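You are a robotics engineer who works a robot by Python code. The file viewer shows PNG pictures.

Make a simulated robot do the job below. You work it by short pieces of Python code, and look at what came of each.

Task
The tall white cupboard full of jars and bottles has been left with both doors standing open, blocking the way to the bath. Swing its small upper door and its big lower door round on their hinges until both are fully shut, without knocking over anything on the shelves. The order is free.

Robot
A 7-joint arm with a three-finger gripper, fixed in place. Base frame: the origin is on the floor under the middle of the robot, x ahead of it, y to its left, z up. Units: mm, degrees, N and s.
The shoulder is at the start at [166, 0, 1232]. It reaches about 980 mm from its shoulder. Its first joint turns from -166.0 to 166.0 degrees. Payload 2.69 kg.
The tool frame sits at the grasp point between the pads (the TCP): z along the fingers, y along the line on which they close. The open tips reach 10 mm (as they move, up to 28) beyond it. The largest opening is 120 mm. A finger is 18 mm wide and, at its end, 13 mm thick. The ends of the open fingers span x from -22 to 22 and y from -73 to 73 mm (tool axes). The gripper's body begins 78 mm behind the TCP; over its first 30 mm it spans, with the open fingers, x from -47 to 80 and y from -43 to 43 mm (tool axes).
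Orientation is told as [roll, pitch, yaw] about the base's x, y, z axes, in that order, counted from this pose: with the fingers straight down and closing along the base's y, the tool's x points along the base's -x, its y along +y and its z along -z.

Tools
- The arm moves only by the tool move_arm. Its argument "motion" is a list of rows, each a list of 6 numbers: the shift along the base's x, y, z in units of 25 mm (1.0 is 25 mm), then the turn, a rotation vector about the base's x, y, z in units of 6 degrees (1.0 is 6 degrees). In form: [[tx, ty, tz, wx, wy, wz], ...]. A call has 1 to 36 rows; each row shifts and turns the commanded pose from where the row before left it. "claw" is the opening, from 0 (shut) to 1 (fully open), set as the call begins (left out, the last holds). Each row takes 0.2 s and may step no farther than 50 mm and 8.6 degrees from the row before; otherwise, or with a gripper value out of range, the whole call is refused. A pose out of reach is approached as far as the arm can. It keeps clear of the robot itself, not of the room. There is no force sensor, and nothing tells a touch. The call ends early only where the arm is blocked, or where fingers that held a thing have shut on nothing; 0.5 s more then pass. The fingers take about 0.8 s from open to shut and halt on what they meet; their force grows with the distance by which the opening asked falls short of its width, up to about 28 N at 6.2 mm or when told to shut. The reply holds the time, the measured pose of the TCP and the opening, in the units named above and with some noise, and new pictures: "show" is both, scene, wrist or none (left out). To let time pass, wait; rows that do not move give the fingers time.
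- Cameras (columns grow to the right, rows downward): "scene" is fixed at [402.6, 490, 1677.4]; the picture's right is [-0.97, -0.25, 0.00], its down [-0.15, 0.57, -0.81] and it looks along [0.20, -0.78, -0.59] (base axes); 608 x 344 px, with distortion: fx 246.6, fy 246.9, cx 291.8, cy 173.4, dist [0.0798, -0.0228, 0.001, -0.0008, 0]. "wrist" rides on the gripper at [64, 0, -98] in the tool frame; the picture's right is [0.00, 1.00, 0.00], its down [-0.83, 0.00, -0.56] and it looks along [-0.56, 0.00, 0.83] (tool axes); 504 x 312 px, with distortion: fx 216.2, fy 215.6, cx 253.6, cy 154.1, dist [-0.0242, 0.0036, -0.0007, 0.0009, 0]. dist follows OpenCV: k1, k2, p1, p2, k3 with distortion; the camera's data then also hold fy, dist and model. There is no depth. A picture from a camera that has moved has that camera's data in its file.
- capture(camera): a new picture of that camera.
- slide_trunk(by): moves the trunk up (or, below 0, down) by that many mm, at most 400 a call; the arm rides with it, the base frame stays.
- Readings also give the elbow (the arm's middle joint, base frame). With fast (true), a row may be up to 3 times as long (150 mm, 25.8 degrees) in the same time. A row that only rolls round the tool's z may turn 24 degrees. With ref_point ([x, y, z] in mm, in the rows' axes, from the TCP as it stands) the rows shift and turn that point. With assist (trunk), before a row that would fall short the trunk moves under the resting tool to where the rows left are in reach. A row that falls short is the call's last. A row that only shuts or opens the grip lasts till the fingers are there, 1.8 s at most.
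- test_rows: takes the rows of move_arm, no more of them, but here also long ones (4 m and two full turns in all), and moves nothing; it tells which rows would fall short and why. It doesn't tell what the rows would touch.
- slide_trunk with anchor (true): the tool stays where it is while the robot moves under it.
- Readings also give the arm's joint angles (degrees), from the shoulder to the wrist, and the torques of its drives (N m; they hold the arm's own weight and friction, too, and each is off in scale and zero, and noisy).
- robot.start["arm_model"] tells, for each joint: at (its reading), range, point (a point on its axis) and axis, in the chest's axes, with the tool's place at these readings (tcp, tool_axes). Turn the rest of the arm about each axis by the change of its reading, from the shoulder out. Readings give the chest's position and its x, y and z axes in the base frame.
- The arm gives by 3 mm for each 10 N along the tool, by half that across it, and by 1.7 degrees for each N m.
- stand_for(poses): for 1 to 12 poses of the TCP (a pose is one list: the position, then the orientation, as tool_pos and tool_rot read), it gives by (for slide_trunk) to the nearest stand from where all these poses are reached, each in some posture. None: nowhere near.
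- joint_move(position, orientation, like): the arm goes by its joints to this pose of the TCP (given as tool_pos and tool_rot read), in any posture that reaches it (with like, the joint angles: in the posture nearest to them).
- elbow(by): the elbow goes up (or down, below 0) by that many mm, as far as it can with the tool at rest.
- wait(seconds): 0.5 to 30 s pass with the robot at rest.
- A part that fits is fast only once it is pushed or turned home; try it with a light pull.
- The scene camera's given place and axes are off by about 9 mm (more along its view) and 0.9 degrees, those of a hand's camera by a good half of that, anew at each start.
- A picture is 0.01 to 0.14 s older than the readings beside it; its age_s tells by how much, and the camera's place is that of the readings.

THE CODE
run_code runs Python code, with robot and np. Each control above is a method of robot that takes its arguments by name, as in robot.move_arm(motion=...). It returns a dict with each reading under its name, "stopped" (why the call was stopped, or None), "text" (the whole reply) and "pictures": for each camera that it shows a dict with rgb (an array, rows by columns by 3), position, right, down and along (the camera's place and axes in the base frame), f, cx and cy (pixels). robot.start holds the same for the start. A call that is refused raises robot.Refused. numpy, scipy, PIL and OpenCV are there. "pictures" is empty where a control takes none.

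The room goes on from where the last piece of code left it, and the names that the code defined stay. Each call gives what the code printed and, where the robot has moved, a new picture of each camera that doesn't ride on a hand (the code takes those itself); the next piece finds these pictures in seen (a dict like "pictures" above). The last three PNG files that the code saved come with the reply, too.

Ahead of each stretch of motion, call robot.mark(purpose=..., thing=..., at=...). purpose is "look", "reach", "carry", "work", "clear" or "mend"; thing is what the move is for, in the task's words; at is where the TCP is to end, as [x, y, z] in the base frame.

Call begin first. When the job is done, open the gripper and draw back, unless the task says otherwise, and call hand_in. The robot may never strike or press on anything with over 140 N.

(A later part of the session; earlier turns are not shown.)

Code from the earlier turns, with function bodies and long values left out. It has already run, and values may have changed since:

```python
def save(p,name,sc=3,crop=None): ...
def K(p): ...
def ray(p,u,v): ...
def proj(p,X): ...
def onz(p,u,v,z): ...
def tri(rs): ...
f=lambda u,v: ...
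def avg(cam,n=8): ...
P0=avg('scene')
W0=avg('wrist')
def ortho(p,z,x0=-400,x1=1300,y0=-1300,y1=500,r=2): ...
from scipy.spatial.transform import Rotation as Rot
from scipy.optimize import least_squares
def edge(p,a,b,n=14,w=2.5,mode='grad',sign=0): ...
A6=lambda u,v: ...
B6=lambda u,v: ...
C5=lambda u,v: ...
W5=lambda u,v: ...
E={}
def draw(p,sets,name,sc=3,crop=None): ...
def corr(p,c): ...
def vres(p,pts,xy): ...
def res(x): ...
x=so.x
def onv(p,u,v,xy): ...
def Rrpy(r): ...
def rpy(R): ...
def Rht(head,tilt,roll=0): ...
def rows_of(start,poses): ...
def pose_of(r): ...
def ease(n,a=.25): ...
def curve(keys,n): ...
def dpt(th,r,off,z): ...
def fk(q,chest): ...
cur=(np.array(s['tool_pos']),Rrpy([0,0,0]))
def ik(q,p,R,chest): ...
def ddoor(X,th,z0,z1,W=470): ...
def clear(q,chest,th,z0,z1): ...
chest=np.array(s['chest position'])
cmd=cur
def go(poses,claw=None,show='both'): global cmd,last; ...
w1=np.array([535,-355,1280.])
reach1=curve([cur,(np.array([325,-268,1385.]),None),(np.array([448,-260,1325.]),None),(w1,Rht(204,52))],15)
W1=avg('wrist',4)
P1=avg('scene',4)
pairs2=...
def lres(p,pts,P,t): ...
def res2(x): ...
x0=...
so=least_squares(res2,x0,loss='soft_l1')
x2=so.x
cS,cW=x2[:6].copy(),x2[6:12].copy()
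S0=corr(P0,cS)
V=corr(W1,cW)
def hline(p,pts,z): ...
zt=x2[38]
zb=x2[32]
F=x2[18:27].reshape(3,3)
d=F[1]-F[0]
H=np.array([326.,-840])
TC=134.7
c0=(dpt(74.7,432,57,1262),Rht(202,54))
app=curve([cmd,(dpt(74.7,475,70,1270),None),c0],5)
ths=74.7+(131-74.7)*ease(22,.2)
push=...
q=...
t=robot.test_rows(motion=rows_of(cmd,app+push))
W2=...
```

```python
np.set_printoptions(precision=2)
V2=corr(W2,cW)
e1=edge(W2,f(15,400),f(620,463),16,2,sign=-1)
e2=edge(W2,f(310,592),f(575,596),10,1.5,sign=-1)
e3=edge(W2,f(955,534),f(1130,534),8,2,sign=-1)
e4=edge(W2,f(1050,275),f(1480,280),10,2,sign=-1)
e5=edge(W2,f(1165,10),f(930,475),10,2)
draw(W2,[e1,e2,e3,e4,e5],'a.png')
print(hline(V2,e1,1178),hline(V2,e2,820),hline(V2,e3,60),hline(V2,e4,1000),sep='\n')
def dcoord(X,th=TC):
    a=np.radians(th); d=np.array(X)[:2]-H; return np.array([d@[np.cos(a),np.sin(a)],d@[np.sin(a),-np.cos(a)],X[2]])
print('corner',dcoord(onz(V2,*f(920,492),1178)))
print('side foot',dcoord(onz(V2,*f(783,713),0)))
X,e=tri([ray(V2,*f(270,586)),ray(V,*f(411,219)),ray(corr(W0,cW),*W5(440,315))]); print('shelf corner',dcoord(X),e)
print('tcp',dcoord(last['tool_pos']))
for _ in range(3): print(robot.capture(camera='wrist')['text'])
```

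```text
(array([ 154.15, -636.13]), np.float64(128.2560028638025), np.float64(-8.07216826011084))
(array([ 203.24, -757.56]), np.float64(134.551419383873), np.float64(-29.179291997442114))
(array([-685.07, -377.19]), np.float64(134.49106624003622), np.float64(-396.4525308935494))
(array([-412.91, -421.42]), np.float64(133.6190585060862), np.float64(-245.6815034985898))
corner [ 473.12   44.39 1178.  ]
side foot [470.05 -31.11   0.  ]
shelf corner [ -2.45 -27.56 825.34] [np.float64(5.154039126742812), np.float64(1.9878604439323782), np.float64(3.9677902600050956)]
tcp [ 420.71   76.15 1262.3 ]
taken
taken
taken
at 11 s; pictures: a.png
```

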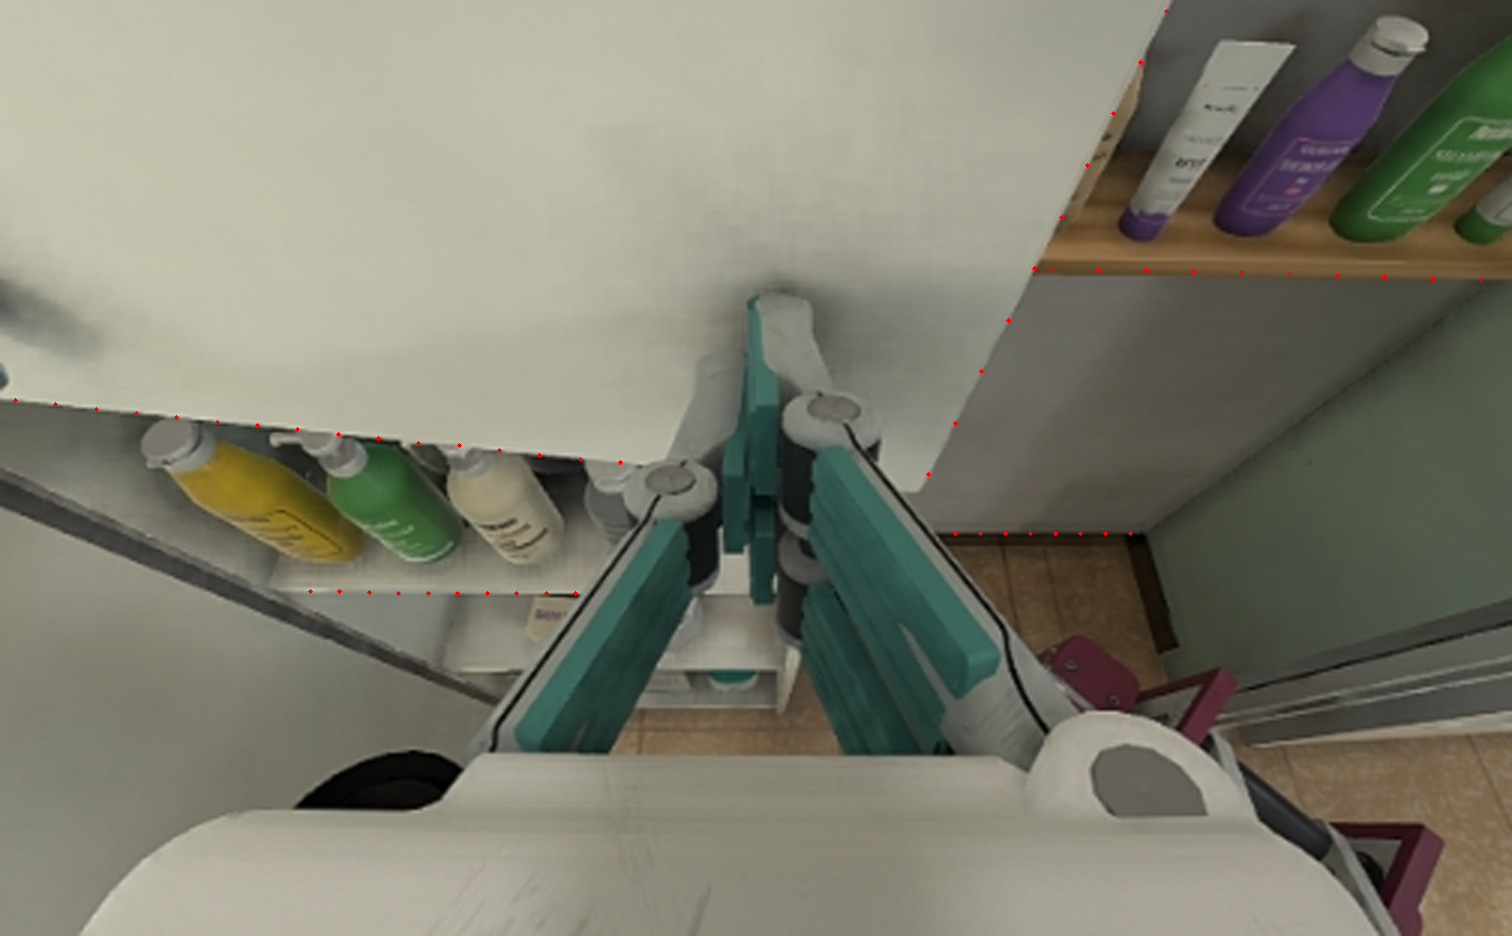

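```python
TC=134.55
nin=-np.array([np.sin(np.radians(TC)),-np.cos(np.radians(TC)),0])
p0,R0=cmd
ps=[(p0+nin*d,R0) for d in (6,16,26,34,40,44,46)]
robot.mark(purpose='work',thing='small upper door',at=ps[-1][0].tolist()); go(ps,show='none')
W3=avg('wrist',4); save(W3,'w.png'); print(dcoord(last['tool_pos']))
```

```text
time: 12.3
tool_pos: [51.4, -519.5, 1263.8]
tool_rot: [-0.2, 62.0, 44.2]
gripper_width: 0.1
joint angles: [78.4, 11.3, -7.2, 127.1, -98.7, 42.3, -47.6]
joint torques: [0.48, -16.25, -0.58, -6.15, -1.01, 1.04, 0.06]
elbow: [182.4, -112.5, 1611.4]
joints allow a turn about the tool's z of: [220.0, -120.0]
trunk travel left (down, up): [-528.0, 58.0]
chest position: [167.2, 0.4, 1231.1]
chest axes: [[1.0, 0.0, 0.0], [0.0, 1.0, 0.0005], [0.0, -0.0005, 1.0]]
stopped None err [ 0.31 -0.45  1.8 ] [-0.07 -0.07 -0.32]
[ 420.96   30.25 1263.8 ]
at 12 s; pictures: scene, w.png
```

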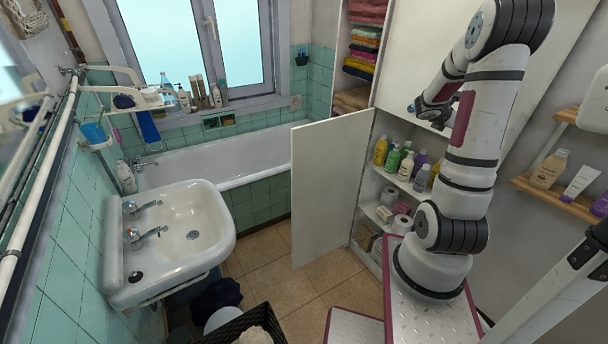

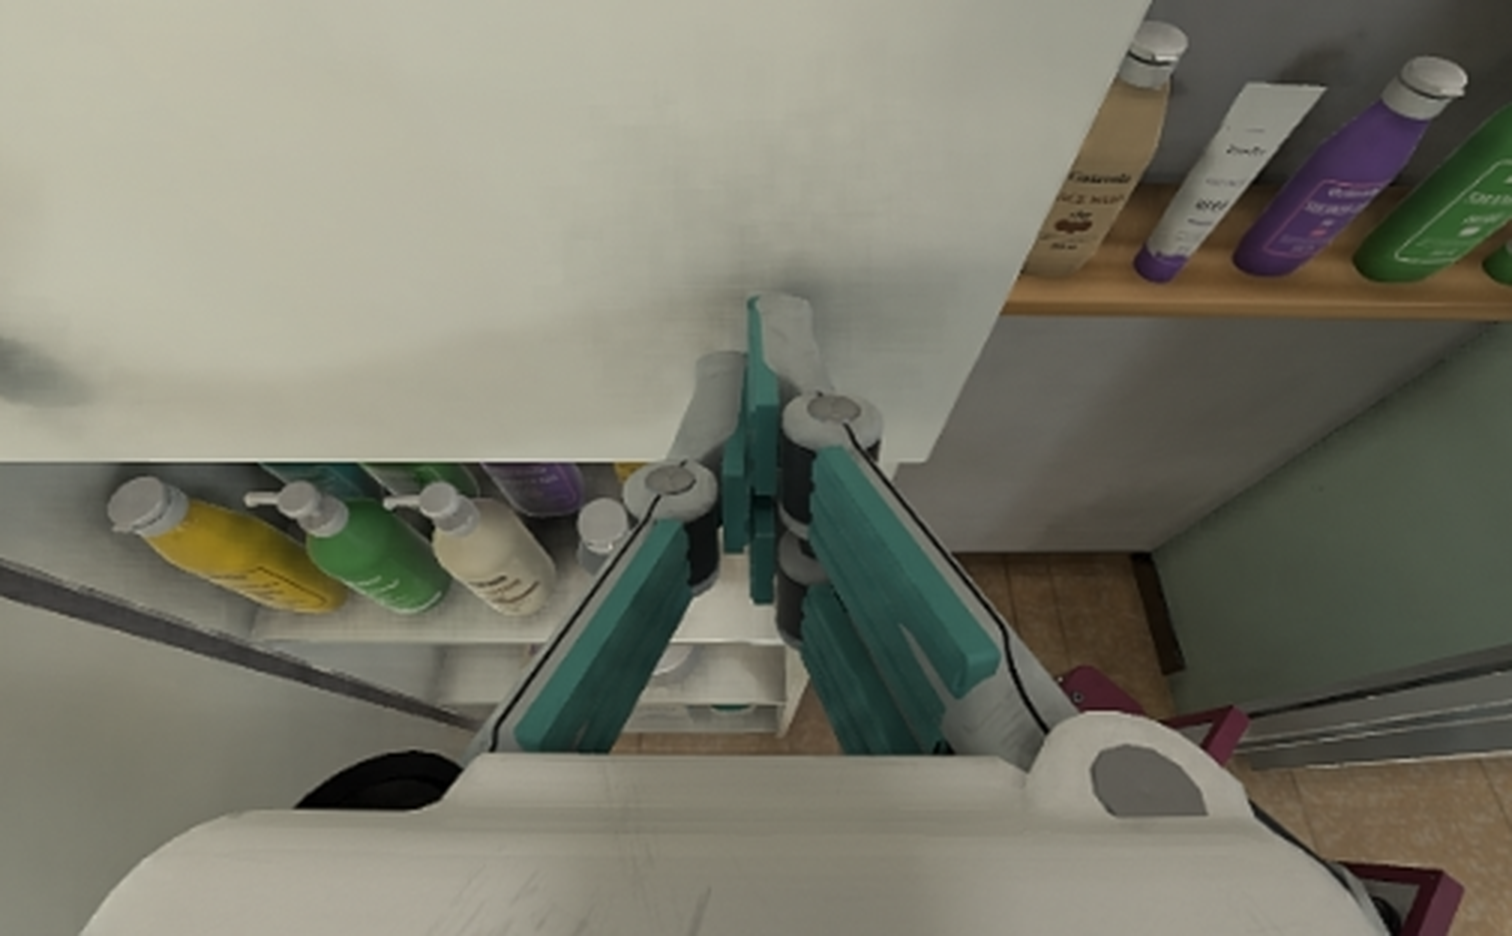

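```python
V3=corr(W3,cW)
g1=edge(W3,f(15,462),f(620,462),16,2,sign=-1)
g2=edge(W3,f(300,642),f(530,642),10,1.5,sign=-1)
g3=edge(W3,f(970,552),f(1130,552),8,2,sign=-1)
g5=edge(W3,f(1145,10),f(935,445),10,2)
print(hline(V3,g1,1178),hline(V3,g2,820),hline(V3,g3,60),sep='\n')
print([dcoord(onz(V3,*g,1178)) for g in g1[[0,-1]]],[dcoord(onz(V2,*g,1178)) for g in e1[[0,-1]]])
print('corner',dcoord(onz(V3,*f(926,463),1178)))
P3=avg('scene',6); save(P3,'s.png',6,(440,0,608,200))
```

```text
(array([ 125.82, -655.19]), np.float64(134.88714794579036), np.float64(-10.956665662434766))
(array([ 208.48, -767.85]), np.float64(134.55772559295562), np.float64(-32.653796836885654))
(array([-697.33, -370.28]), np.float64(134.941457849946), np.float64(-392.0948161595397))
[array([ 168.35,  -11.93, 1178.  ]), array([ 374.28,  -12.64, 1178.  ])] [array([ 151.68,    8.27, 1178.  ]), array([ 373.96,   33.22, 1178.  ])]
corner [ 476.34  -12.44 1178.  ]
at 12 s; pictures: s.png
```

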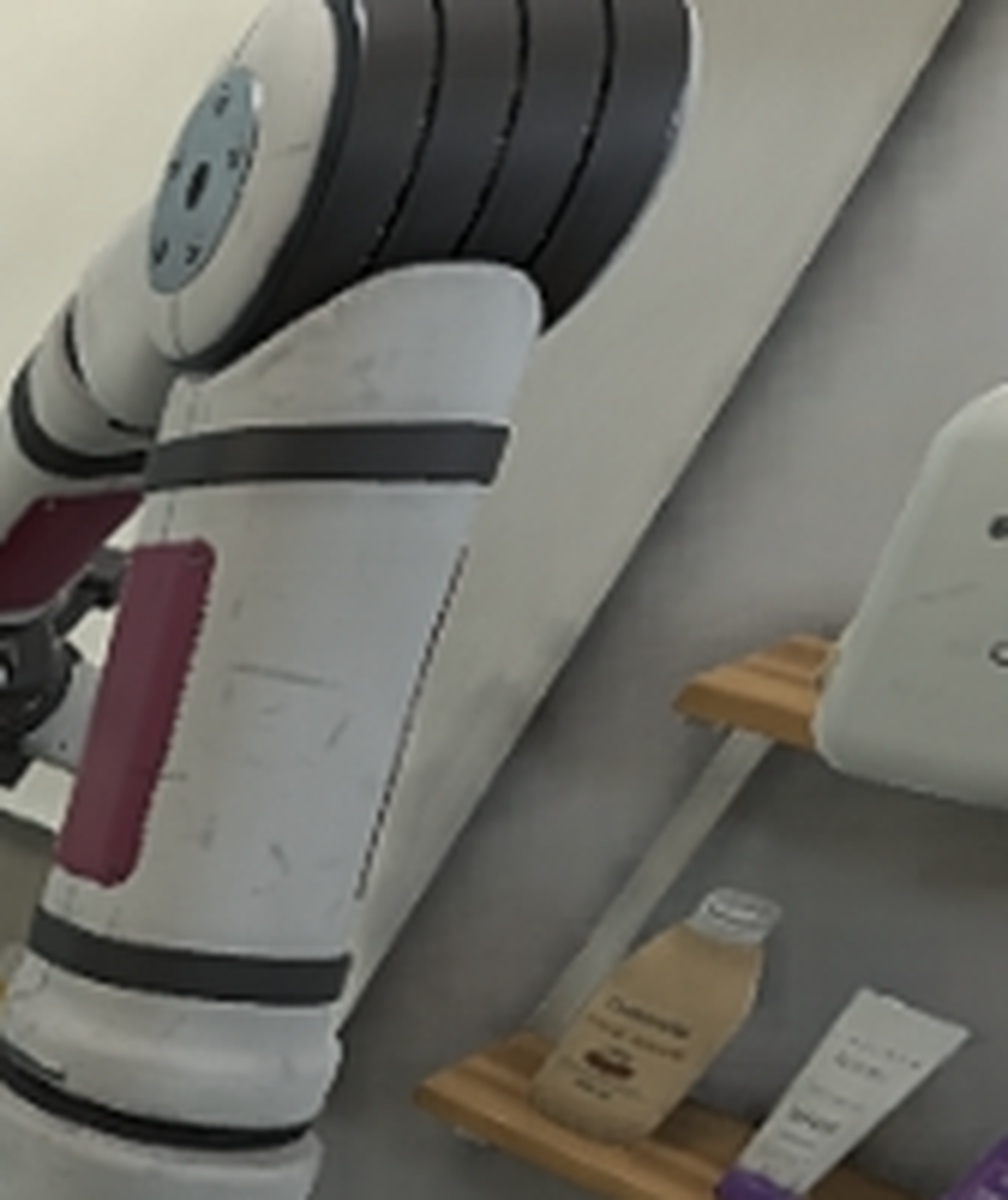

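```python
p0,R0=cmd
ps=[(p0+nin*d,R0) for d in (4,7,9)]
robot.mark(purpose='work',thing='small upper door',at=ps[-1][0].tolist()); go(ps,show='none')
W4=avg('wrist',4); save(W4,'w.png'); print(dcoord(last['tool_pos']))
V4=corr(W4,cW)
h1=edge(W4,f(15,482),f(600,482),16,6,sign=-1)
print(hline(V4,h1,1178),[dcoord(onz(V4,*g,1178)) for g in h1[[0,-1]]])
```

```text
time: 13.1
tool_pos: [48.0, -522.8, 1263.2]
tool_rot: [-0.4, 62.1, 44.2]
gripper_width: 0.1
joint angles: [78.8, 11.8, -7.6, 126.5, -99.2, 41.6, -47.5]
joint torques: [2.84, -16.01, -2.51, -8.24, -1.7, 1.32, 0.01]
elbow: [184.1, -113.4, 1606.9]
joints allow a turn about the tool's z of: [220.0, -120.0]
trunk travel left (down, up): [-528.0, 58.0]
chest position: [167.7, 0.7, 1231.3]
chest axes: [[1.0, 0.0001, -0.0003], [-0.0001, 1.0, 0.0], [0.0003, 0.0, 1.0]]
stopped None err [3.32 2.56 1.2 ] [-0.2  -0.06 -0.15]
[ 421.01   25.51 1263.2 ]
(array([ 129.29, -655.26]), np.float64(134.79362317930114), np.float64(-8.98131584296043)) [array([ 170.27,   -9.72, 1178.  ]), array([ 367.22,  -10.1 , 1178.  ])]
at 13 s; pictures: scene, w.png
```

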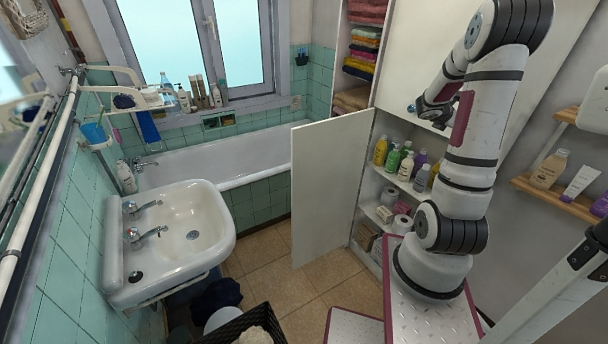

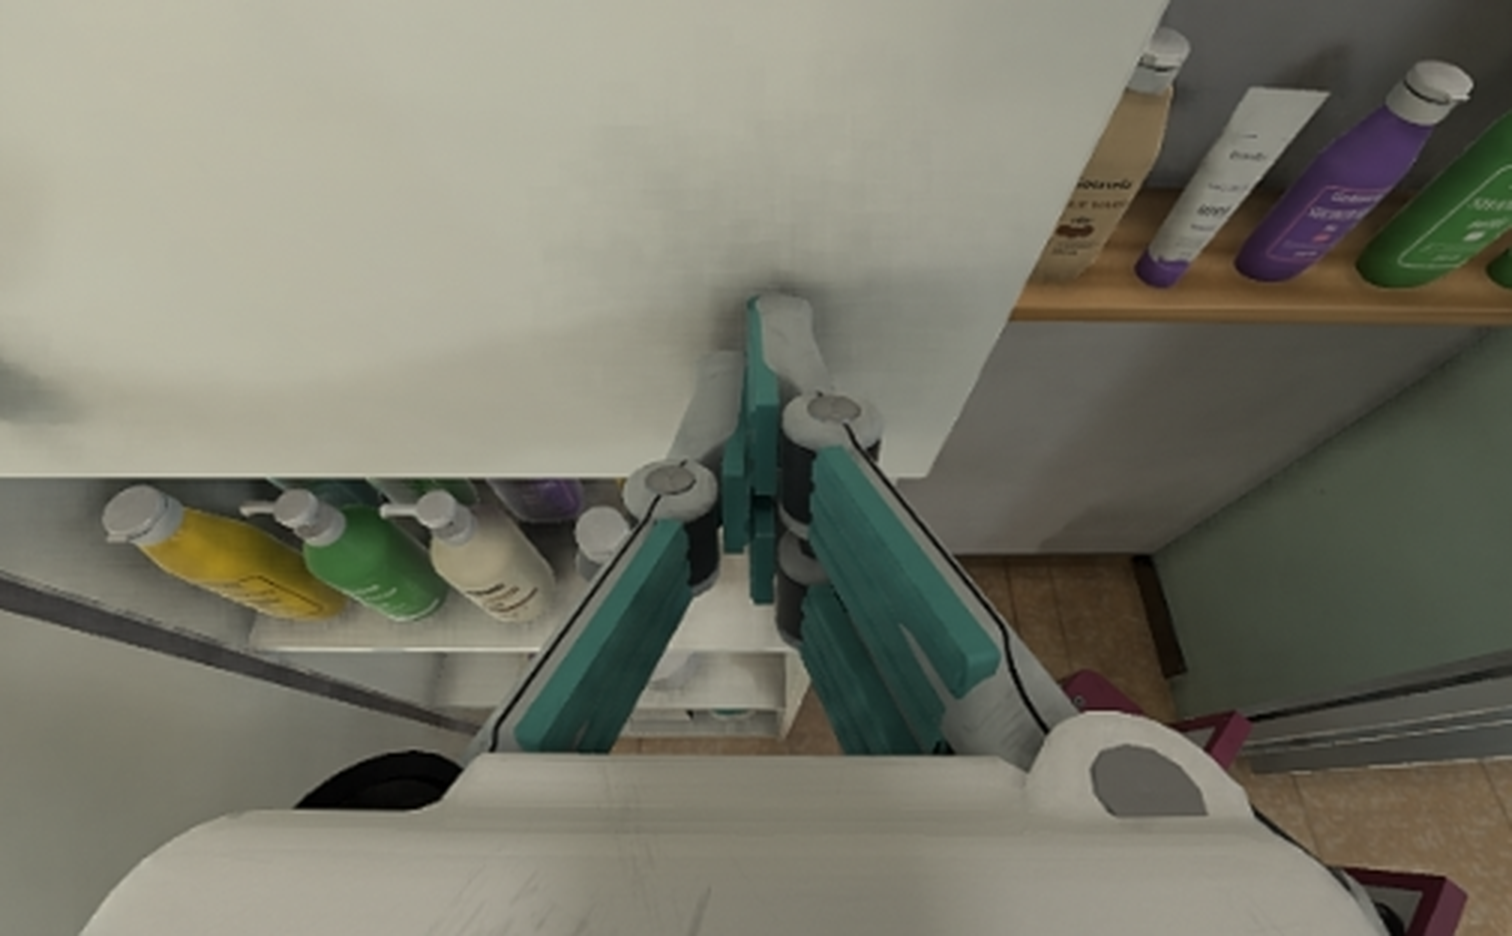

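```python
np.set_printoptions(precision=1)
H=dpt(TC,-19,-6,0)[:2]; print(H,dcoord(last['tool_pos']))
print('open lower outer face',[dcoord(onz(V,*g,1172),44.7) for g in E['w1_lowo2'][[0,-1]]])
def ddoor(X,th,z0,z1,W=497):
    a=np.radians(th); d=X[:,:2]-H; r=d@[np.cos(a),np.sin(a)]; o=d@[np.sin(a),-np.cos(a)]
    return np.sqrt((r-np.clip(r,0,W))**2+(o-np.clip(o,-17,0))**2+(X[:,2]-np.clip(X[:,2],z0,z1))**2)
Ct=np.array([22,0,24.])
def lowpose(th,tilt,extra=0,z=1133,r=440):
    R=Rht(th+90,tilt); off=max(0,40*np.tan(np.radians(-tilt)))+extra
    return dpt(th,r,off,z)-R@Ct,R
hook=lowpose(44.7,-25,14); print(hook[0])
over=lowpose(44.7,-25,-15,1215)
keys=[cmd,(cmd[0]-nin*45+[12,0,1],None),(np.array([330,-470,1272.]),None),(np.array([570,-515,1272.]),None),(over[0],Rht(138,-23)),(lowpose(44.7,-25,10,1175)[0],None),hook]
reach2=curve(keys,24)
ths2=44.7+(130-44.7)*ease(30,.18)
push2=[lowpose(t,np.interp(t,[44.7,122],[-25,56]),np.interp(t,[44.7,52],[14,0])) for t in ths2]
q=last['joint angles']
for (p,R),t in zip(reach2+push2,[44.7]*24+list(ths2)):
    q=ik(q,p,R,chest); print(p,q,clear(q,chest,t,85,1174)[2:],clear(q,chest,TC,1176,2100)[1:])
rw=np.array(rows_of(cmd,reach2+push2)); print(np.linalg.norm(rw[:,:3],axis=1).max()*25,np.linalg.norm(rw[:,3:],axis=1).max()*6)
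print(robot.test_rows(motion=rows_of(cmd,reach2+push2[2::3]))['text'])
```

```text
[ 335.1 -857.7] [ 440.    31.6 1263.2]
open lower outer face [array([ 379.4,   -2.2, 1172. ]), array([ 490.4,   -1.9, 1172. ])]
[ 677.7 -578.4 1164. ]
[  47.4 -523.2 1262.1] [ 78.9  12.   -7.6 126.4 -98.9  41.3 -47.5] [395.5 388.7 386.4] [171.8  76.5  57.8   0. ]
[  55.4 -516.9 1262.2] [ 78.2  11.3  -7.  126.6 -95.6  41.9 -48.4] [394.1 386.4 384.9] [179.9  85.6  65.1   4.3]
[  69.  -506.7 1262.5] [ 77.   10.1  -5.9 126.8 -90.3  43.1 -49.7] [391.7 382.4 382.1] [192.9 100.7  77.1  20.7]
[  88.7 -493.8 1263. ] [ 75.5   8.7  -4.4 126.7 -83.1  44.8 -51.2] [387.2 375.9 377.1] [210.2 121.   93.5  43.1]
[ 115.6 -481.  1263.8] [ 73.6   7.6  -2.3 125.7 -74.4  47.4 -52.4] [378.6 364.8 367.4] [230.1 145.4 113.3  70.6]
[ 150.6 -470.6 1265.1] [ 71.5   7.3   0.1 123.1 -64.9  50.8 -52.8] [364.1 347.6 351.3] [251.3 172.5 135.6 102.5]
[ 190.9 -464.8 1266.6] [ 69.5   8.1   2.4 119.2 -55.9  54.5 -51.9] [344.7 325.8 329.5] [270.8 199.  158.1 135.2]
[ 232.7 -463.4 1268.3] [ 67.7   9.7   4.4 114.3 -48.2  58.  -50. ] [323.1 302.8 305.1] [287.1 223.  179.2 166.2]
[ 275.  -465.2 1270. ] [ 66.1  12.    6.1 108.8 -41.7  61.  -47.2] [300.9 280.1 279.6] [300.8 244.8 199.5 195.8]
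[ 317.1 -468.8 1271.6] [ 64.8  14.6   7.5 103.1 -36.   63.4 -43.8] [279.4 259.6 254.7] [312.7 265.  219.5 224.5]
[ 358.4 -472.8 1272.9] [ 63.5  17.3   8.6  97.6 -31.   65.2 -39.9] [259.7 242.4 227.1] [323.2 284.1 239.6 252.5]
[ 398.6 -477.3 1273.9] [ 62.4  20.    9.6  92.3 -26.6  66.3 -35.5] [241.9 228.4 197. ] [332.7 302.2 260.1 275.7]
[ 438.2 -482.7 1274.4] [ 61.3  22.8  10.4  87.2 -22.7  66.7 -30.9] [225.1 216.9 167.6] [341.3 319.2 280.7 296.6]
[ 477.6 -489.6 1274.5] [ 60.2  25.8  11.   82.  -19.1  66.5 -26.2] [208.9 207.2 139. ] [349.1 335.2 301.5 316.9]
[ 517.1 -498.7 1273.9] [ 59.   29.   11.5  76.7 -16.   65.8 -21.3] [192.9 195.  111.8] [356.2 350.1 322.3 336.4]
[ 557.  -510.5 1272.6] [ 57.8  32.7  11.9  70.9 -13.3  64.7 -16.4] [177.2 184.5  88.7] [362.6 363.8 343.1 355.1]
[ 597.4 -525.5 1270.1] [ 56.5  37.   12.   64.3 -11.   63.5 -11.6] [161.9 179.2  73.9] [368.4 376.3 363.4 372.7]
[ 634.4 -543.  1261.8] [55.5 41.6 12.1 58.2 -8.9 61.2 -7. ] [144.2 159.1  54.1] [371.3 385.2 380.9 386.8]
[ 659.9 -560.  1242.8] [55.1 45.5 12.  55.  -7.3 57.2 -3.4] [120.3 129.4  35.1] [370.1 385.1 390.4 393.7]
[ 672.2 -572.4 1217.4] [54.2 49.  11.3 52.5 -7.8 55.4 -2.1] [94.1 98.4 26.5] [371.9 386.9 392.8 394.4]
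[ 676.4 -577.4 1194.6] [53.9 50.6 10.7 53.4 -8.1 52.4 -1.1] [70.8 76.1 23.4] [372.8 387.8 394.2 394.4]
[ 677.4 -578.4 1177.7] [53.7 51.1 10.3 55.3 -8.2 49.6 -0.2] [53.6 63.6 20.7] [373.9 388.9 395.6 394.8]
[ 677.6 -578.4 1167.5] [53.6 51.3 10.  56.5 -8.4 47.8  0.4] [43.2 55.8 13.7] [374.6 389.6 396.5 395.1]
[ 677.7 -578.4 1164. ] [53.6 51.4  9.9 57.  -8.4 47.2  0.6] [39.8 52.3 12.4] [374.8 389.8 396.8 395.2]
[ 675.6 -576.  1164. ] [53.8 51.  10.1 57.7 -8.4 47.3  0.2] [40.  52.5 11.8] [374.5 389.5 396.3 395.2]
[ 669.3 -568.8 1163.8] [54.3 49.9 10.6 59.7 -8.2 47.4 -0.8] [40.6 53.2 10.2] [373.5 388.5 394.8 395.1]
[ 658.4 -557.2 1163.5] [55.1 48.1 11.4 62.9 -8.1 47.9 -2.4] [41.5 54.3  7.7] [370.9 386.6 391.9 394.8]
[ 642.6 -541.6 1163. ] [56.4 45.9 12.5 66.9 -7.9 48.6 -4.8] [42.6 55.7  5.5] [366.7 383.7 387.3 393.5]
[ 622.4 -523.5 1162.3] [57.9 43.4 13.6 71.3 -7.7 50.  -7.8] [43.7 57.3  5.1] [361.8 379.7 380.5 390.7]
[ 600.9 -506.3 1161.3] [ 59.3  41.4  14.7  74.6  -7.9  52.5 -11.3] [44.5 58.8  3.8] [357.3 375.4 372.  386.5]
[ 578.5 -490.4 1160.3] [ 60.6  39.6  15.5  77.8  -8.3  55.  -14.7] [45.  60.   2.7] [353.7 371.2 363.  381. ]
[ 555.  -476.  1159.1] [ 61.8  37.9  16.   80.8  -9.   57.3 -18.1] [45.4 60.7  1.6] [350.9 367.1 353.3 374.2]
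[ 530.7 -463.  1157.8] [ 62.8  36.3  16.3  83.8 -10.1  59.4 -21.3] [45.5 61.   0.6] [348.1 363.1 343.1 366.1]
[ 506.6 -451.9 1156.4] [ 63.6  34.9  16.4  86.6 -11.5  61.4 -24.4] [45.8 61.1  0. ] [344.7 358.2 332.5 357.1]
[ 483.1 -442.7 1154.9] [ 64.2  33.8  16.2  89.1 -13.2  63.2 -27.3] [46.7 61.4  0. ] [341.9 351.5 321.5 347.8]
[ 459.1 -434.8 1153.3] [ 64.7  32.6  15.9  91.7 -15.3  64.7 -30. ] [47.7 62.   0. ] [339.4 344.1 310.2 337.5]
[ 434.5 -428.3 1151.7] [ 65.   31.4  15.5  94.5 -17.8  65.7 -32.6] [48.9 62.9  0. ] [336.8 336.  298.5 326.3]
[ 409.5 -423.2 1150. ] [ 65.3  30.3  14.9  97.3 -20.6  66.3 -35. ] [50.3 64.   0. ] [334.2 327.2 286.6 314.1]
[ 384.2 -419.6 1148.2] [ 65.5  29.3  14.1 100.3 -23.8  66.5 -37.2] [51.9 65.3  0. ] [331.3 317.6 274.3 301.1]
[ 358.5 -417.4 1146.3] [ 65.7  28.2  13.2 103.4 -27.4  66.2 -39. ] [53.7 66.9  0. ] [328.  307.1 261.8 287.1]
[ 332.6 -416.7 1144.4] [ 65.8  27.3  12.2 106.5 -31.4  65.6 -40.5] [55.6 68.6  0. ] [324.1 295.7 249.1 272.3]
[ 306.7 -417.6 1142.5] [ 66.   26.5  11.  109.7 -35.8  64.5 -41.6] [57.6 70.5  0. ] [319.4 283.4 236.  256.6]
[ 280.6 -420.  1140.5] [ 66.   25.8   9.6 112.9 -40.7  63.1 -42.1] [59.8 72.6  0. ] [313.9 270.  222.6 237.4]
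[ 254.7 -424.  1138.5] [ 66.1  25.3   8.  116.1 -46.2  61.4 -42. ] [62.  74.7  0. ] [307.3 255.6 208.9 215.6]
[ 228.9 -429.5 1136.4] [ 66.2  25.    6.1 119.3 -52.4  59.5 -41.2] [64.4 77.   0. ] [299.4 240.  194.9 193.2]
[ 203.4 -436.7 1134.4] [ 66.3  25.    4.  122.3 -59.3  57.5 -39.6] [66.8 79.4  0. ] [290.1 223.3 180.4 170.2]
[ 178.2 -445.4 1132.3] [ 66.6  25.3   1.7 125.  -67.1  55.6 -36.9] [69.3 81.6  0. ] [279.3 205.4 165.6 146.9]
[ 153.5 -455.7 1130.2] [ 66.9  26.   -0.9 127.5 -75.8  53.8 -33.3] [71.8 82.8  0. ] [266.8 186.4 150.3 123.5]
[ 129.3 -467.5 1128.2] [ 67.6  27.1  -3.5 129.6 -85.5  52.6 -28.6] [74.4 84.2  0. ] [252.6 166.2 134.5 100.4]
[ 109.9 -478.3 1128.2] [ 69.9  26.8  -5.2 130.5 -91.8  49.4 -27.7] [74.4 84.2  0. ] [233.1 145.6 115.4  82.1]
[  95.2 -487.4 1128.2] [ 71.8  26.7  -6.3 130.9 -97.   47.  -26.9] [74.4 84.2  0. ] [217.4 129.3 100.3  68.9]
[  85.  -494.3 1128.2] [  73.2   26.7   -7.1  130.9 -100.7   45.3  -26.2] [74.4 84.2  0. ] [205.9 117.5  89.4  60.5]
[  78.9 -498.6 1128.2] [  74.1   26.7   -7.5  130.9 -103.    44.3  -25.8] [74.4 84.2  0. ] [198.9 110.3  82.9  56. ]
[  76.9 -500.  1128.2] [  74.4   26.7   -7.7  130.8 -103.8   44.   -25.7] [74.4 84.2  0. ] [196.5 107.9  80.7  54.6]
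43.16069340692542 7.288777990721053
every row is in reach
at 13 s; pictures: scene
```

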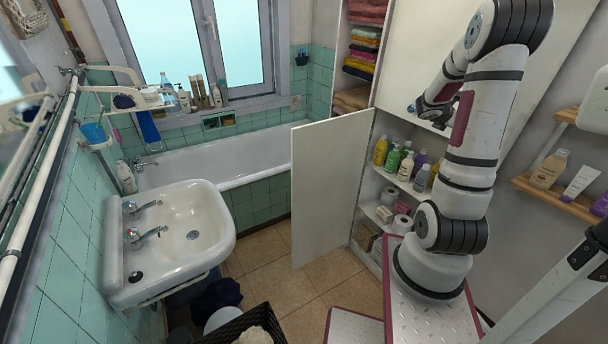

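```python
robot.mark(purpose='reach',thing='big lower door',at=hook[0].tolist()); go(reach2,show='none')
W5p=avg('wrist',4); P5=avg('scene',4); save(W5p,'w.png'); save(P5,'s.png')
print(robot.test_rows(motion=rows_of(cmd,push2))['text'])
```

```text
time: 18.6
tool_pos: [679.1, -579.2, 1164.9]
tool_rot: [0.0, -24.6, -45.1]
gripper_width: 0.1
joint angles: [53.2, 51.6, 9.6, 55.9, -8.1, 48.3, 0.4]
joint torques: [0.38, -32.58, 1.31, -7.91, -0.12, -0.53, 0.0]
elbow: [367.5, -259.7, 1444.7]
joints allow a turn about the tool's z of: [200.0, -190.0]
trunk travel left (down, up): [-528.0, 58.0]
chest position: [166.2, -1.2, 1231.1]
chest axes: [[1.0, 0.0, -0.0004], [0.0, 1.0, 0.0009], [0.0004, -0.0009, 1.0]]
stopped None err [ 1.4 -0.8  0.9] [0.3 0.3 0.2]
every row is in reach
at 19 s; pictures: scene, w.png, s.png
```

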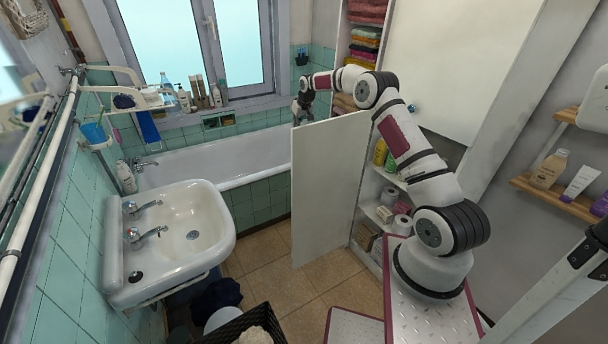

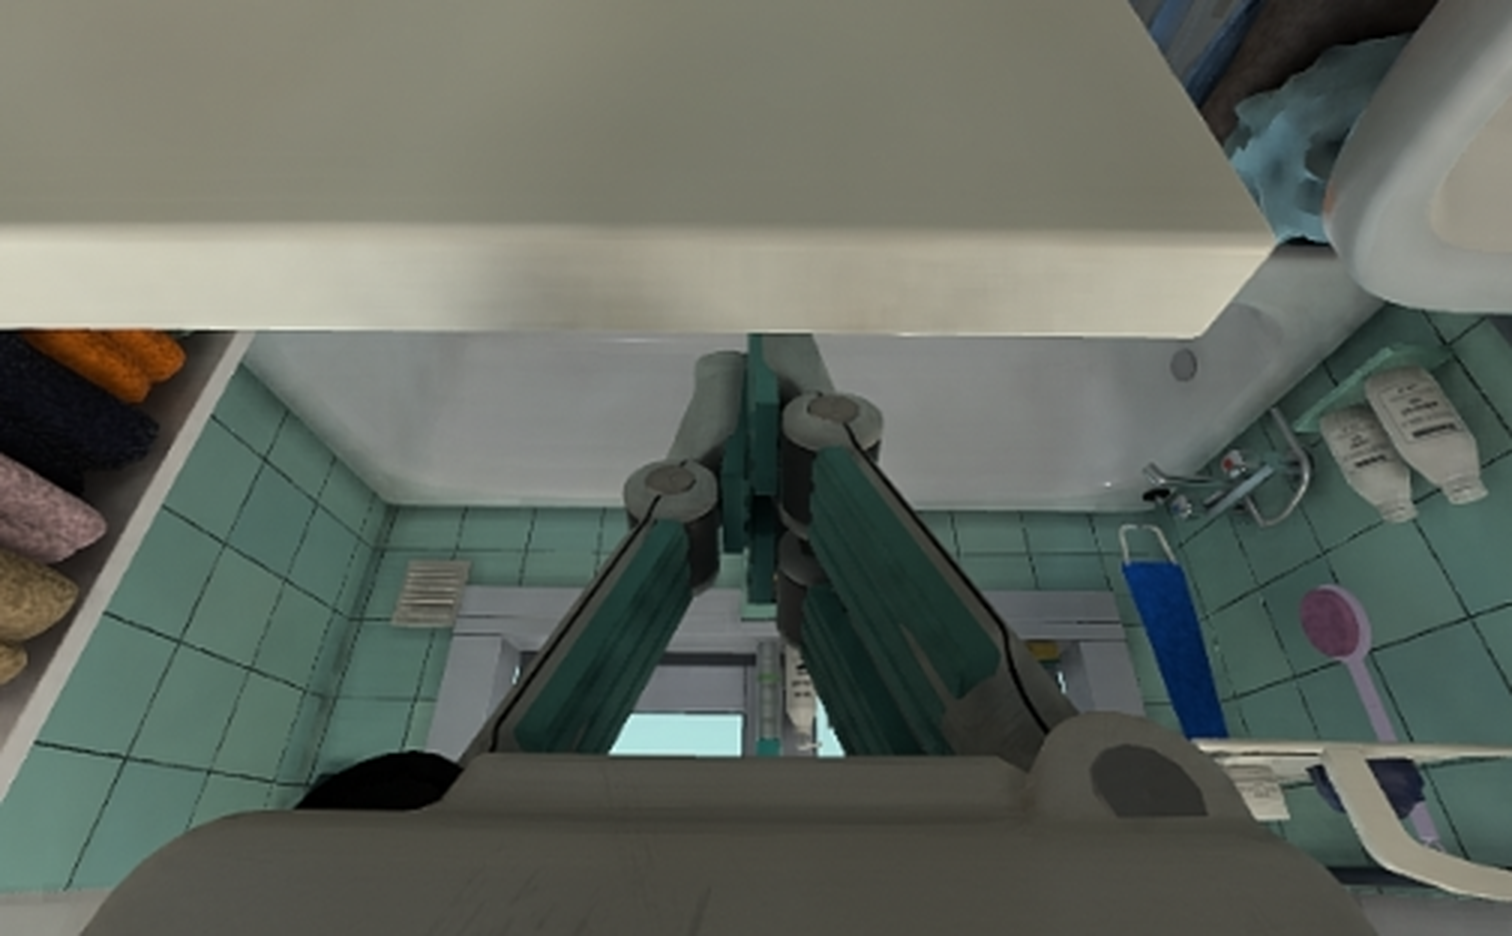

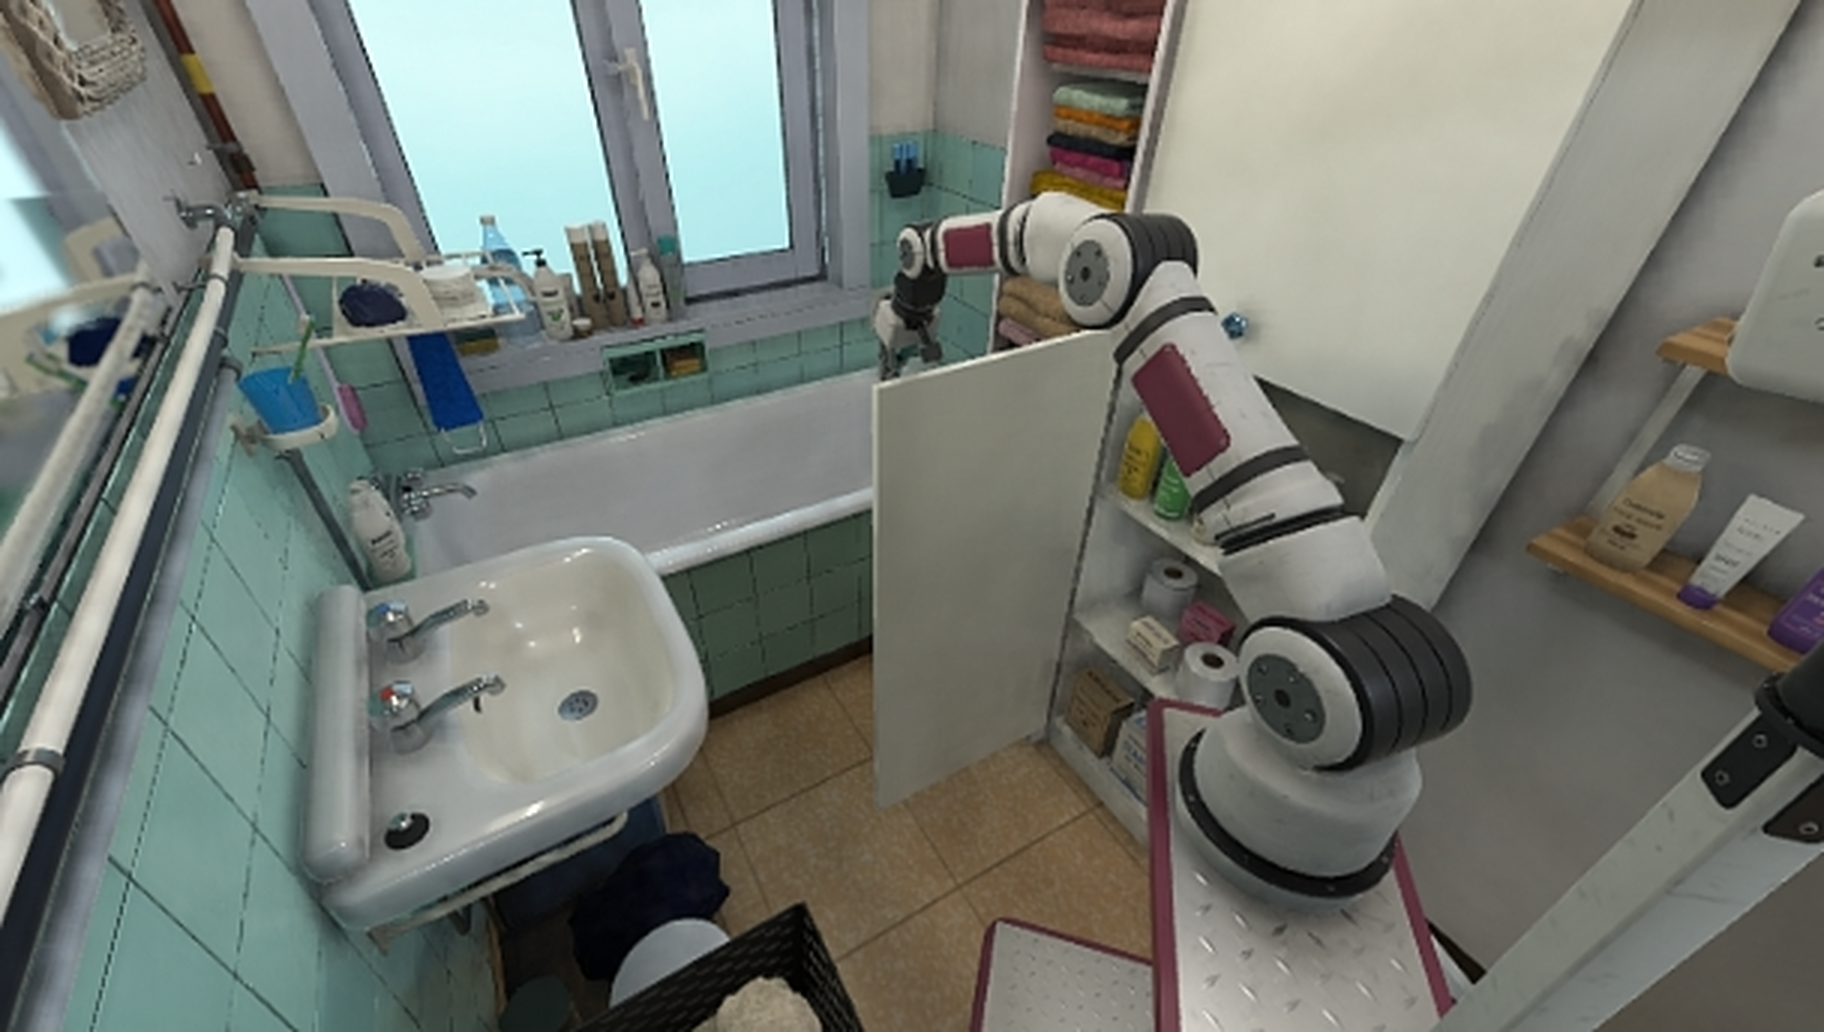

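```python
V5=corr(W5p,cW)
for z in (1168,1172,1176): print(dcoord(onz(V5,*f(760,333),z),44.7),dcoord(onz(V5,*f(760,229),z),44.7))
ths2=44.7+(TC+.45-44.7)*ease(34,.22)
push2=[lowpose(t,np.interp(t,[44.7,122],[-25,56]),np.interp(t,[44.7,52],[14,0])) for t in ths2]
t=robot.test_rows(motion=rows_of(cmd,push2))['text']; print(t)
if t=='every row is in reach':
    robot.mark(purpose='work',thing='big lower door',at=push2[-1][0].tolist()); go(push2,show='none')
    W6=avg('wrist',4); P6=avg('scene',4); save(W6,'w.png'); save(P6,'s.png')
    p,R=pose_of(last); print('tip',dcoord(p+R@Ct))
```

```text
[ 440.6   10.8 1168. ] [ 440.4   -6.9 1168. ]
[ 440.6    6.5 1172. ] [ 440.4  -10.1 1172. ]
[ 440.5    2.2 1176. ] [ 440.4  -13.3 1176. ]
every row is in reach
time: 25.6
tool_pos: [47.4, -521.5, 1130.8]
tool_rot: [0.1, 56.0, 45.1]
gripper_width: 0.1
joint angles: [80.3, 26.5, -8.3, 129.9, -115.3, 39.3, -24.1]
joint torques: [1.27, -20.39, -2.68, -7.09, -1.14, 2.07, -0.1]
elbow: [195.6, -206.0, 1564.6]
joints allow a turn about the tool's z of: [200.0, -210.0]
trunk travel left (down, up): [-528.0, 58.0]
chest position: [167.5, -0.4, 1230.4]
chest axes: [[1.0, 0.0, -0.0002], [0.0, 1.0, 0.0003], [0.0002, -0.0003, 1.0]]
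stopped None err [0.7 2.4 2.6] [0. 0. 0.]
tip [ 441.2   -0.1 1135.6]
at 26 s; pictures: scene, w.png, s.png
```

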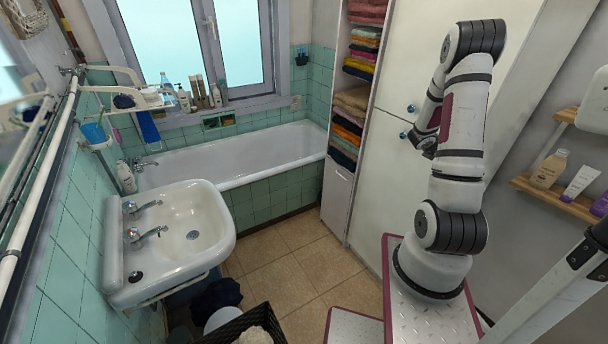

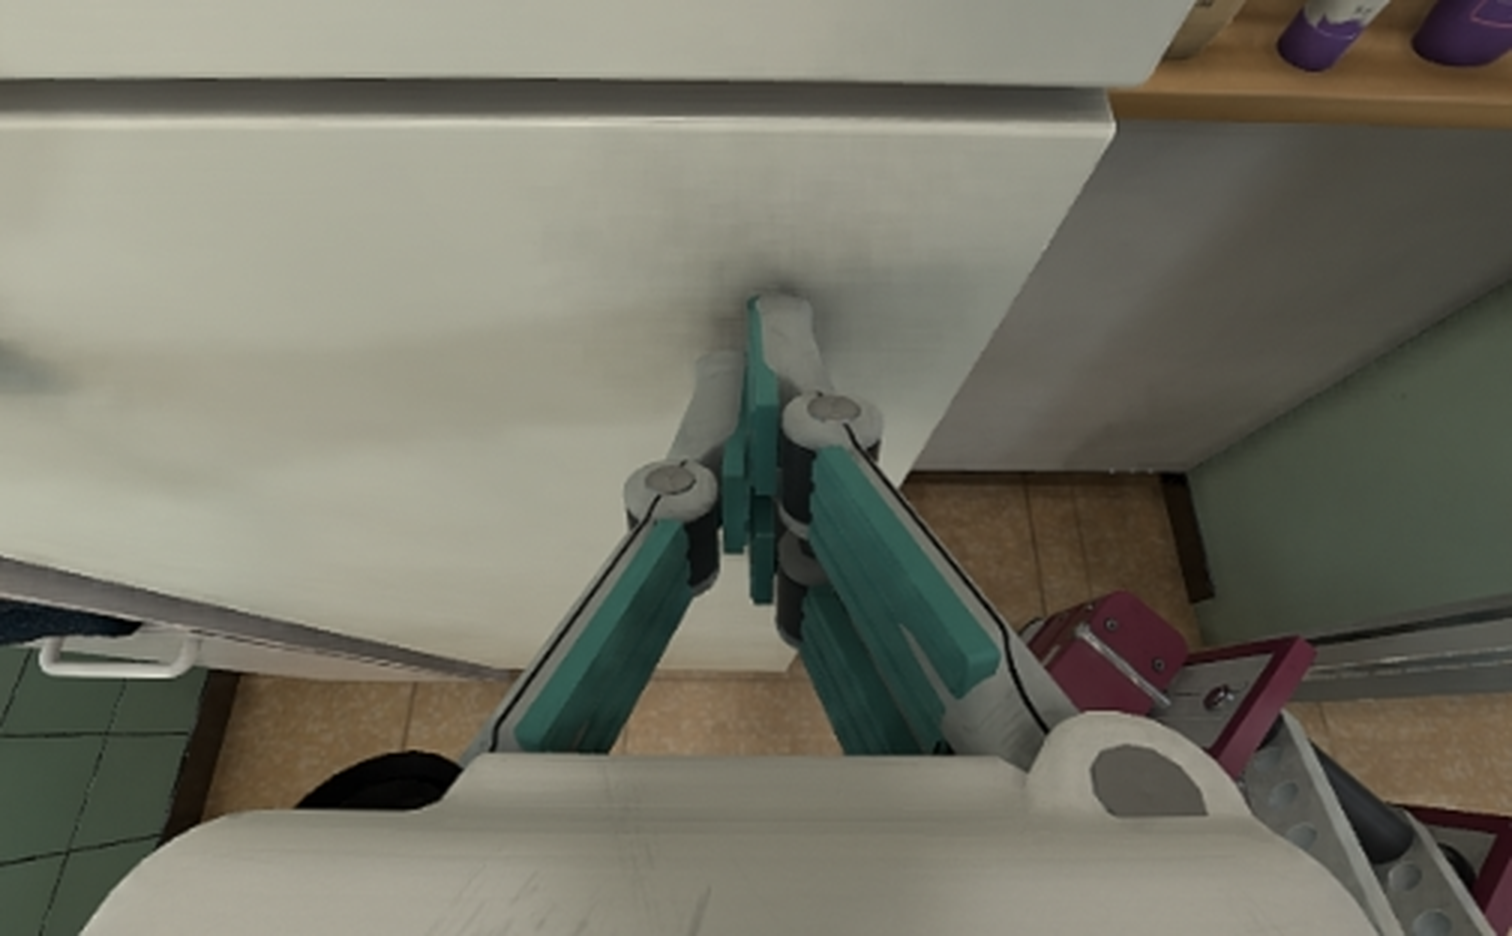

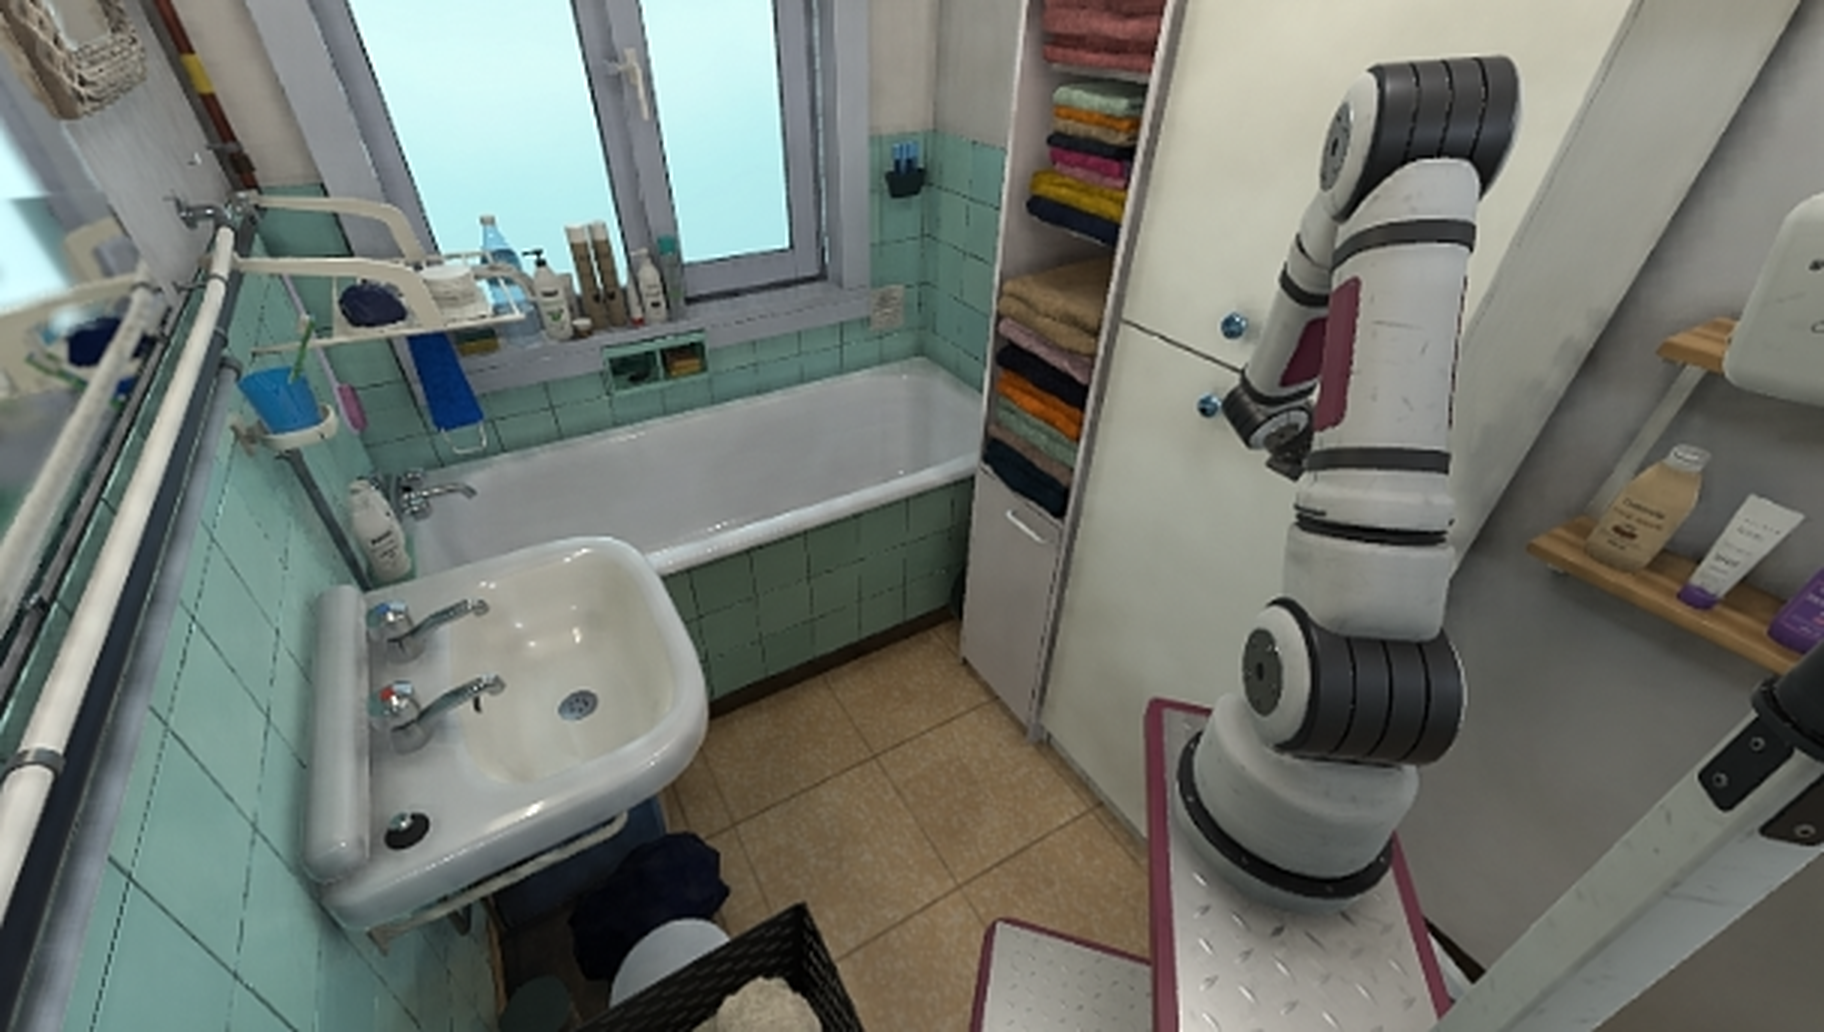

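```python
p0,R0=cmd
b1=[(p0-nin*d+[0,0,d*.4],R0) for d in (10,30)]
end=(p0-nin*120+[0,0,70],Rht(225,42))
b2=curve([b1[-1],end],5)
t=robot.test_rows(motion=rows_of(cmd,b1+b2))['text']; print(t)
if t=='every row is in reach':
    robot.mark(purpose='clear',thing='big lower door',at=end[0].tolist()); go(b1,show='none'); go(b2,claw=1,show='none')
    W7=avg('wrist',4); P7=avg('scene',4); save(W7,'w.png'); save(P7,'s.png')
```

```text
every row is in reach
time: 26.6
tool_pos: [67.0, -502.7, 1141.6]
tool_rot: [0.0, 56.2, 45.0]
gripper_width: 0.1
joint angles: [77.4, 23.3, -7.6, 133.0, -111.6, 41.2, -25.4]
joint torques: [0.39, -18.41, -0.97, -4.21, -0.47, 1.34, -0.03]
elbow: [204.6, -187.9, 1576.2]
joints allow a turn about the tool's z of: [200.0, -210.0]
trunk travel left (down, up): [-528.0, 58.0]
chest position: [167.2, -0.9, 1230.5]
chest axes: [[1.0, 0.0, -0.0001], [0.0, 1.0, 0.0006], [0.0001, -0.0006, 1.0]]
stopped None err [-1.1  0.1  1.4] [-0.1  0.1 -0. ]
time: 28.7
tool_pos: [132.6, -439.2, 1199.2]
tool_rot: [0.0, 42.3, 45.1]
gripper_width: 120.0
joint angles: [73.0, 6.6, -4.0, 133.4, -69.7, 37.0, -64.6]
joint torques: [-0.02, -13.51, -0.45, -5.7, -0.85, 0.61, 0.0]
elbow: [190.3, -80.9, 1618.9]
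joints allow a turn about the tool's z of: [230.0, -100.0]
trunk travel left (down, up): [-528.0, 58.0]
chest position: [167.3, -0.6, 1230.4]
chest axes: [[1.0, 0.0, -0.0001], [0.0, 1.0, 0.0004], [0.0001, -0.0004, 1.0]]
stopped None err [0.4 0.5 1. ] [-0.2  0.2  0.1]
at 29 s; pictures: scene, w.png, s.png
```

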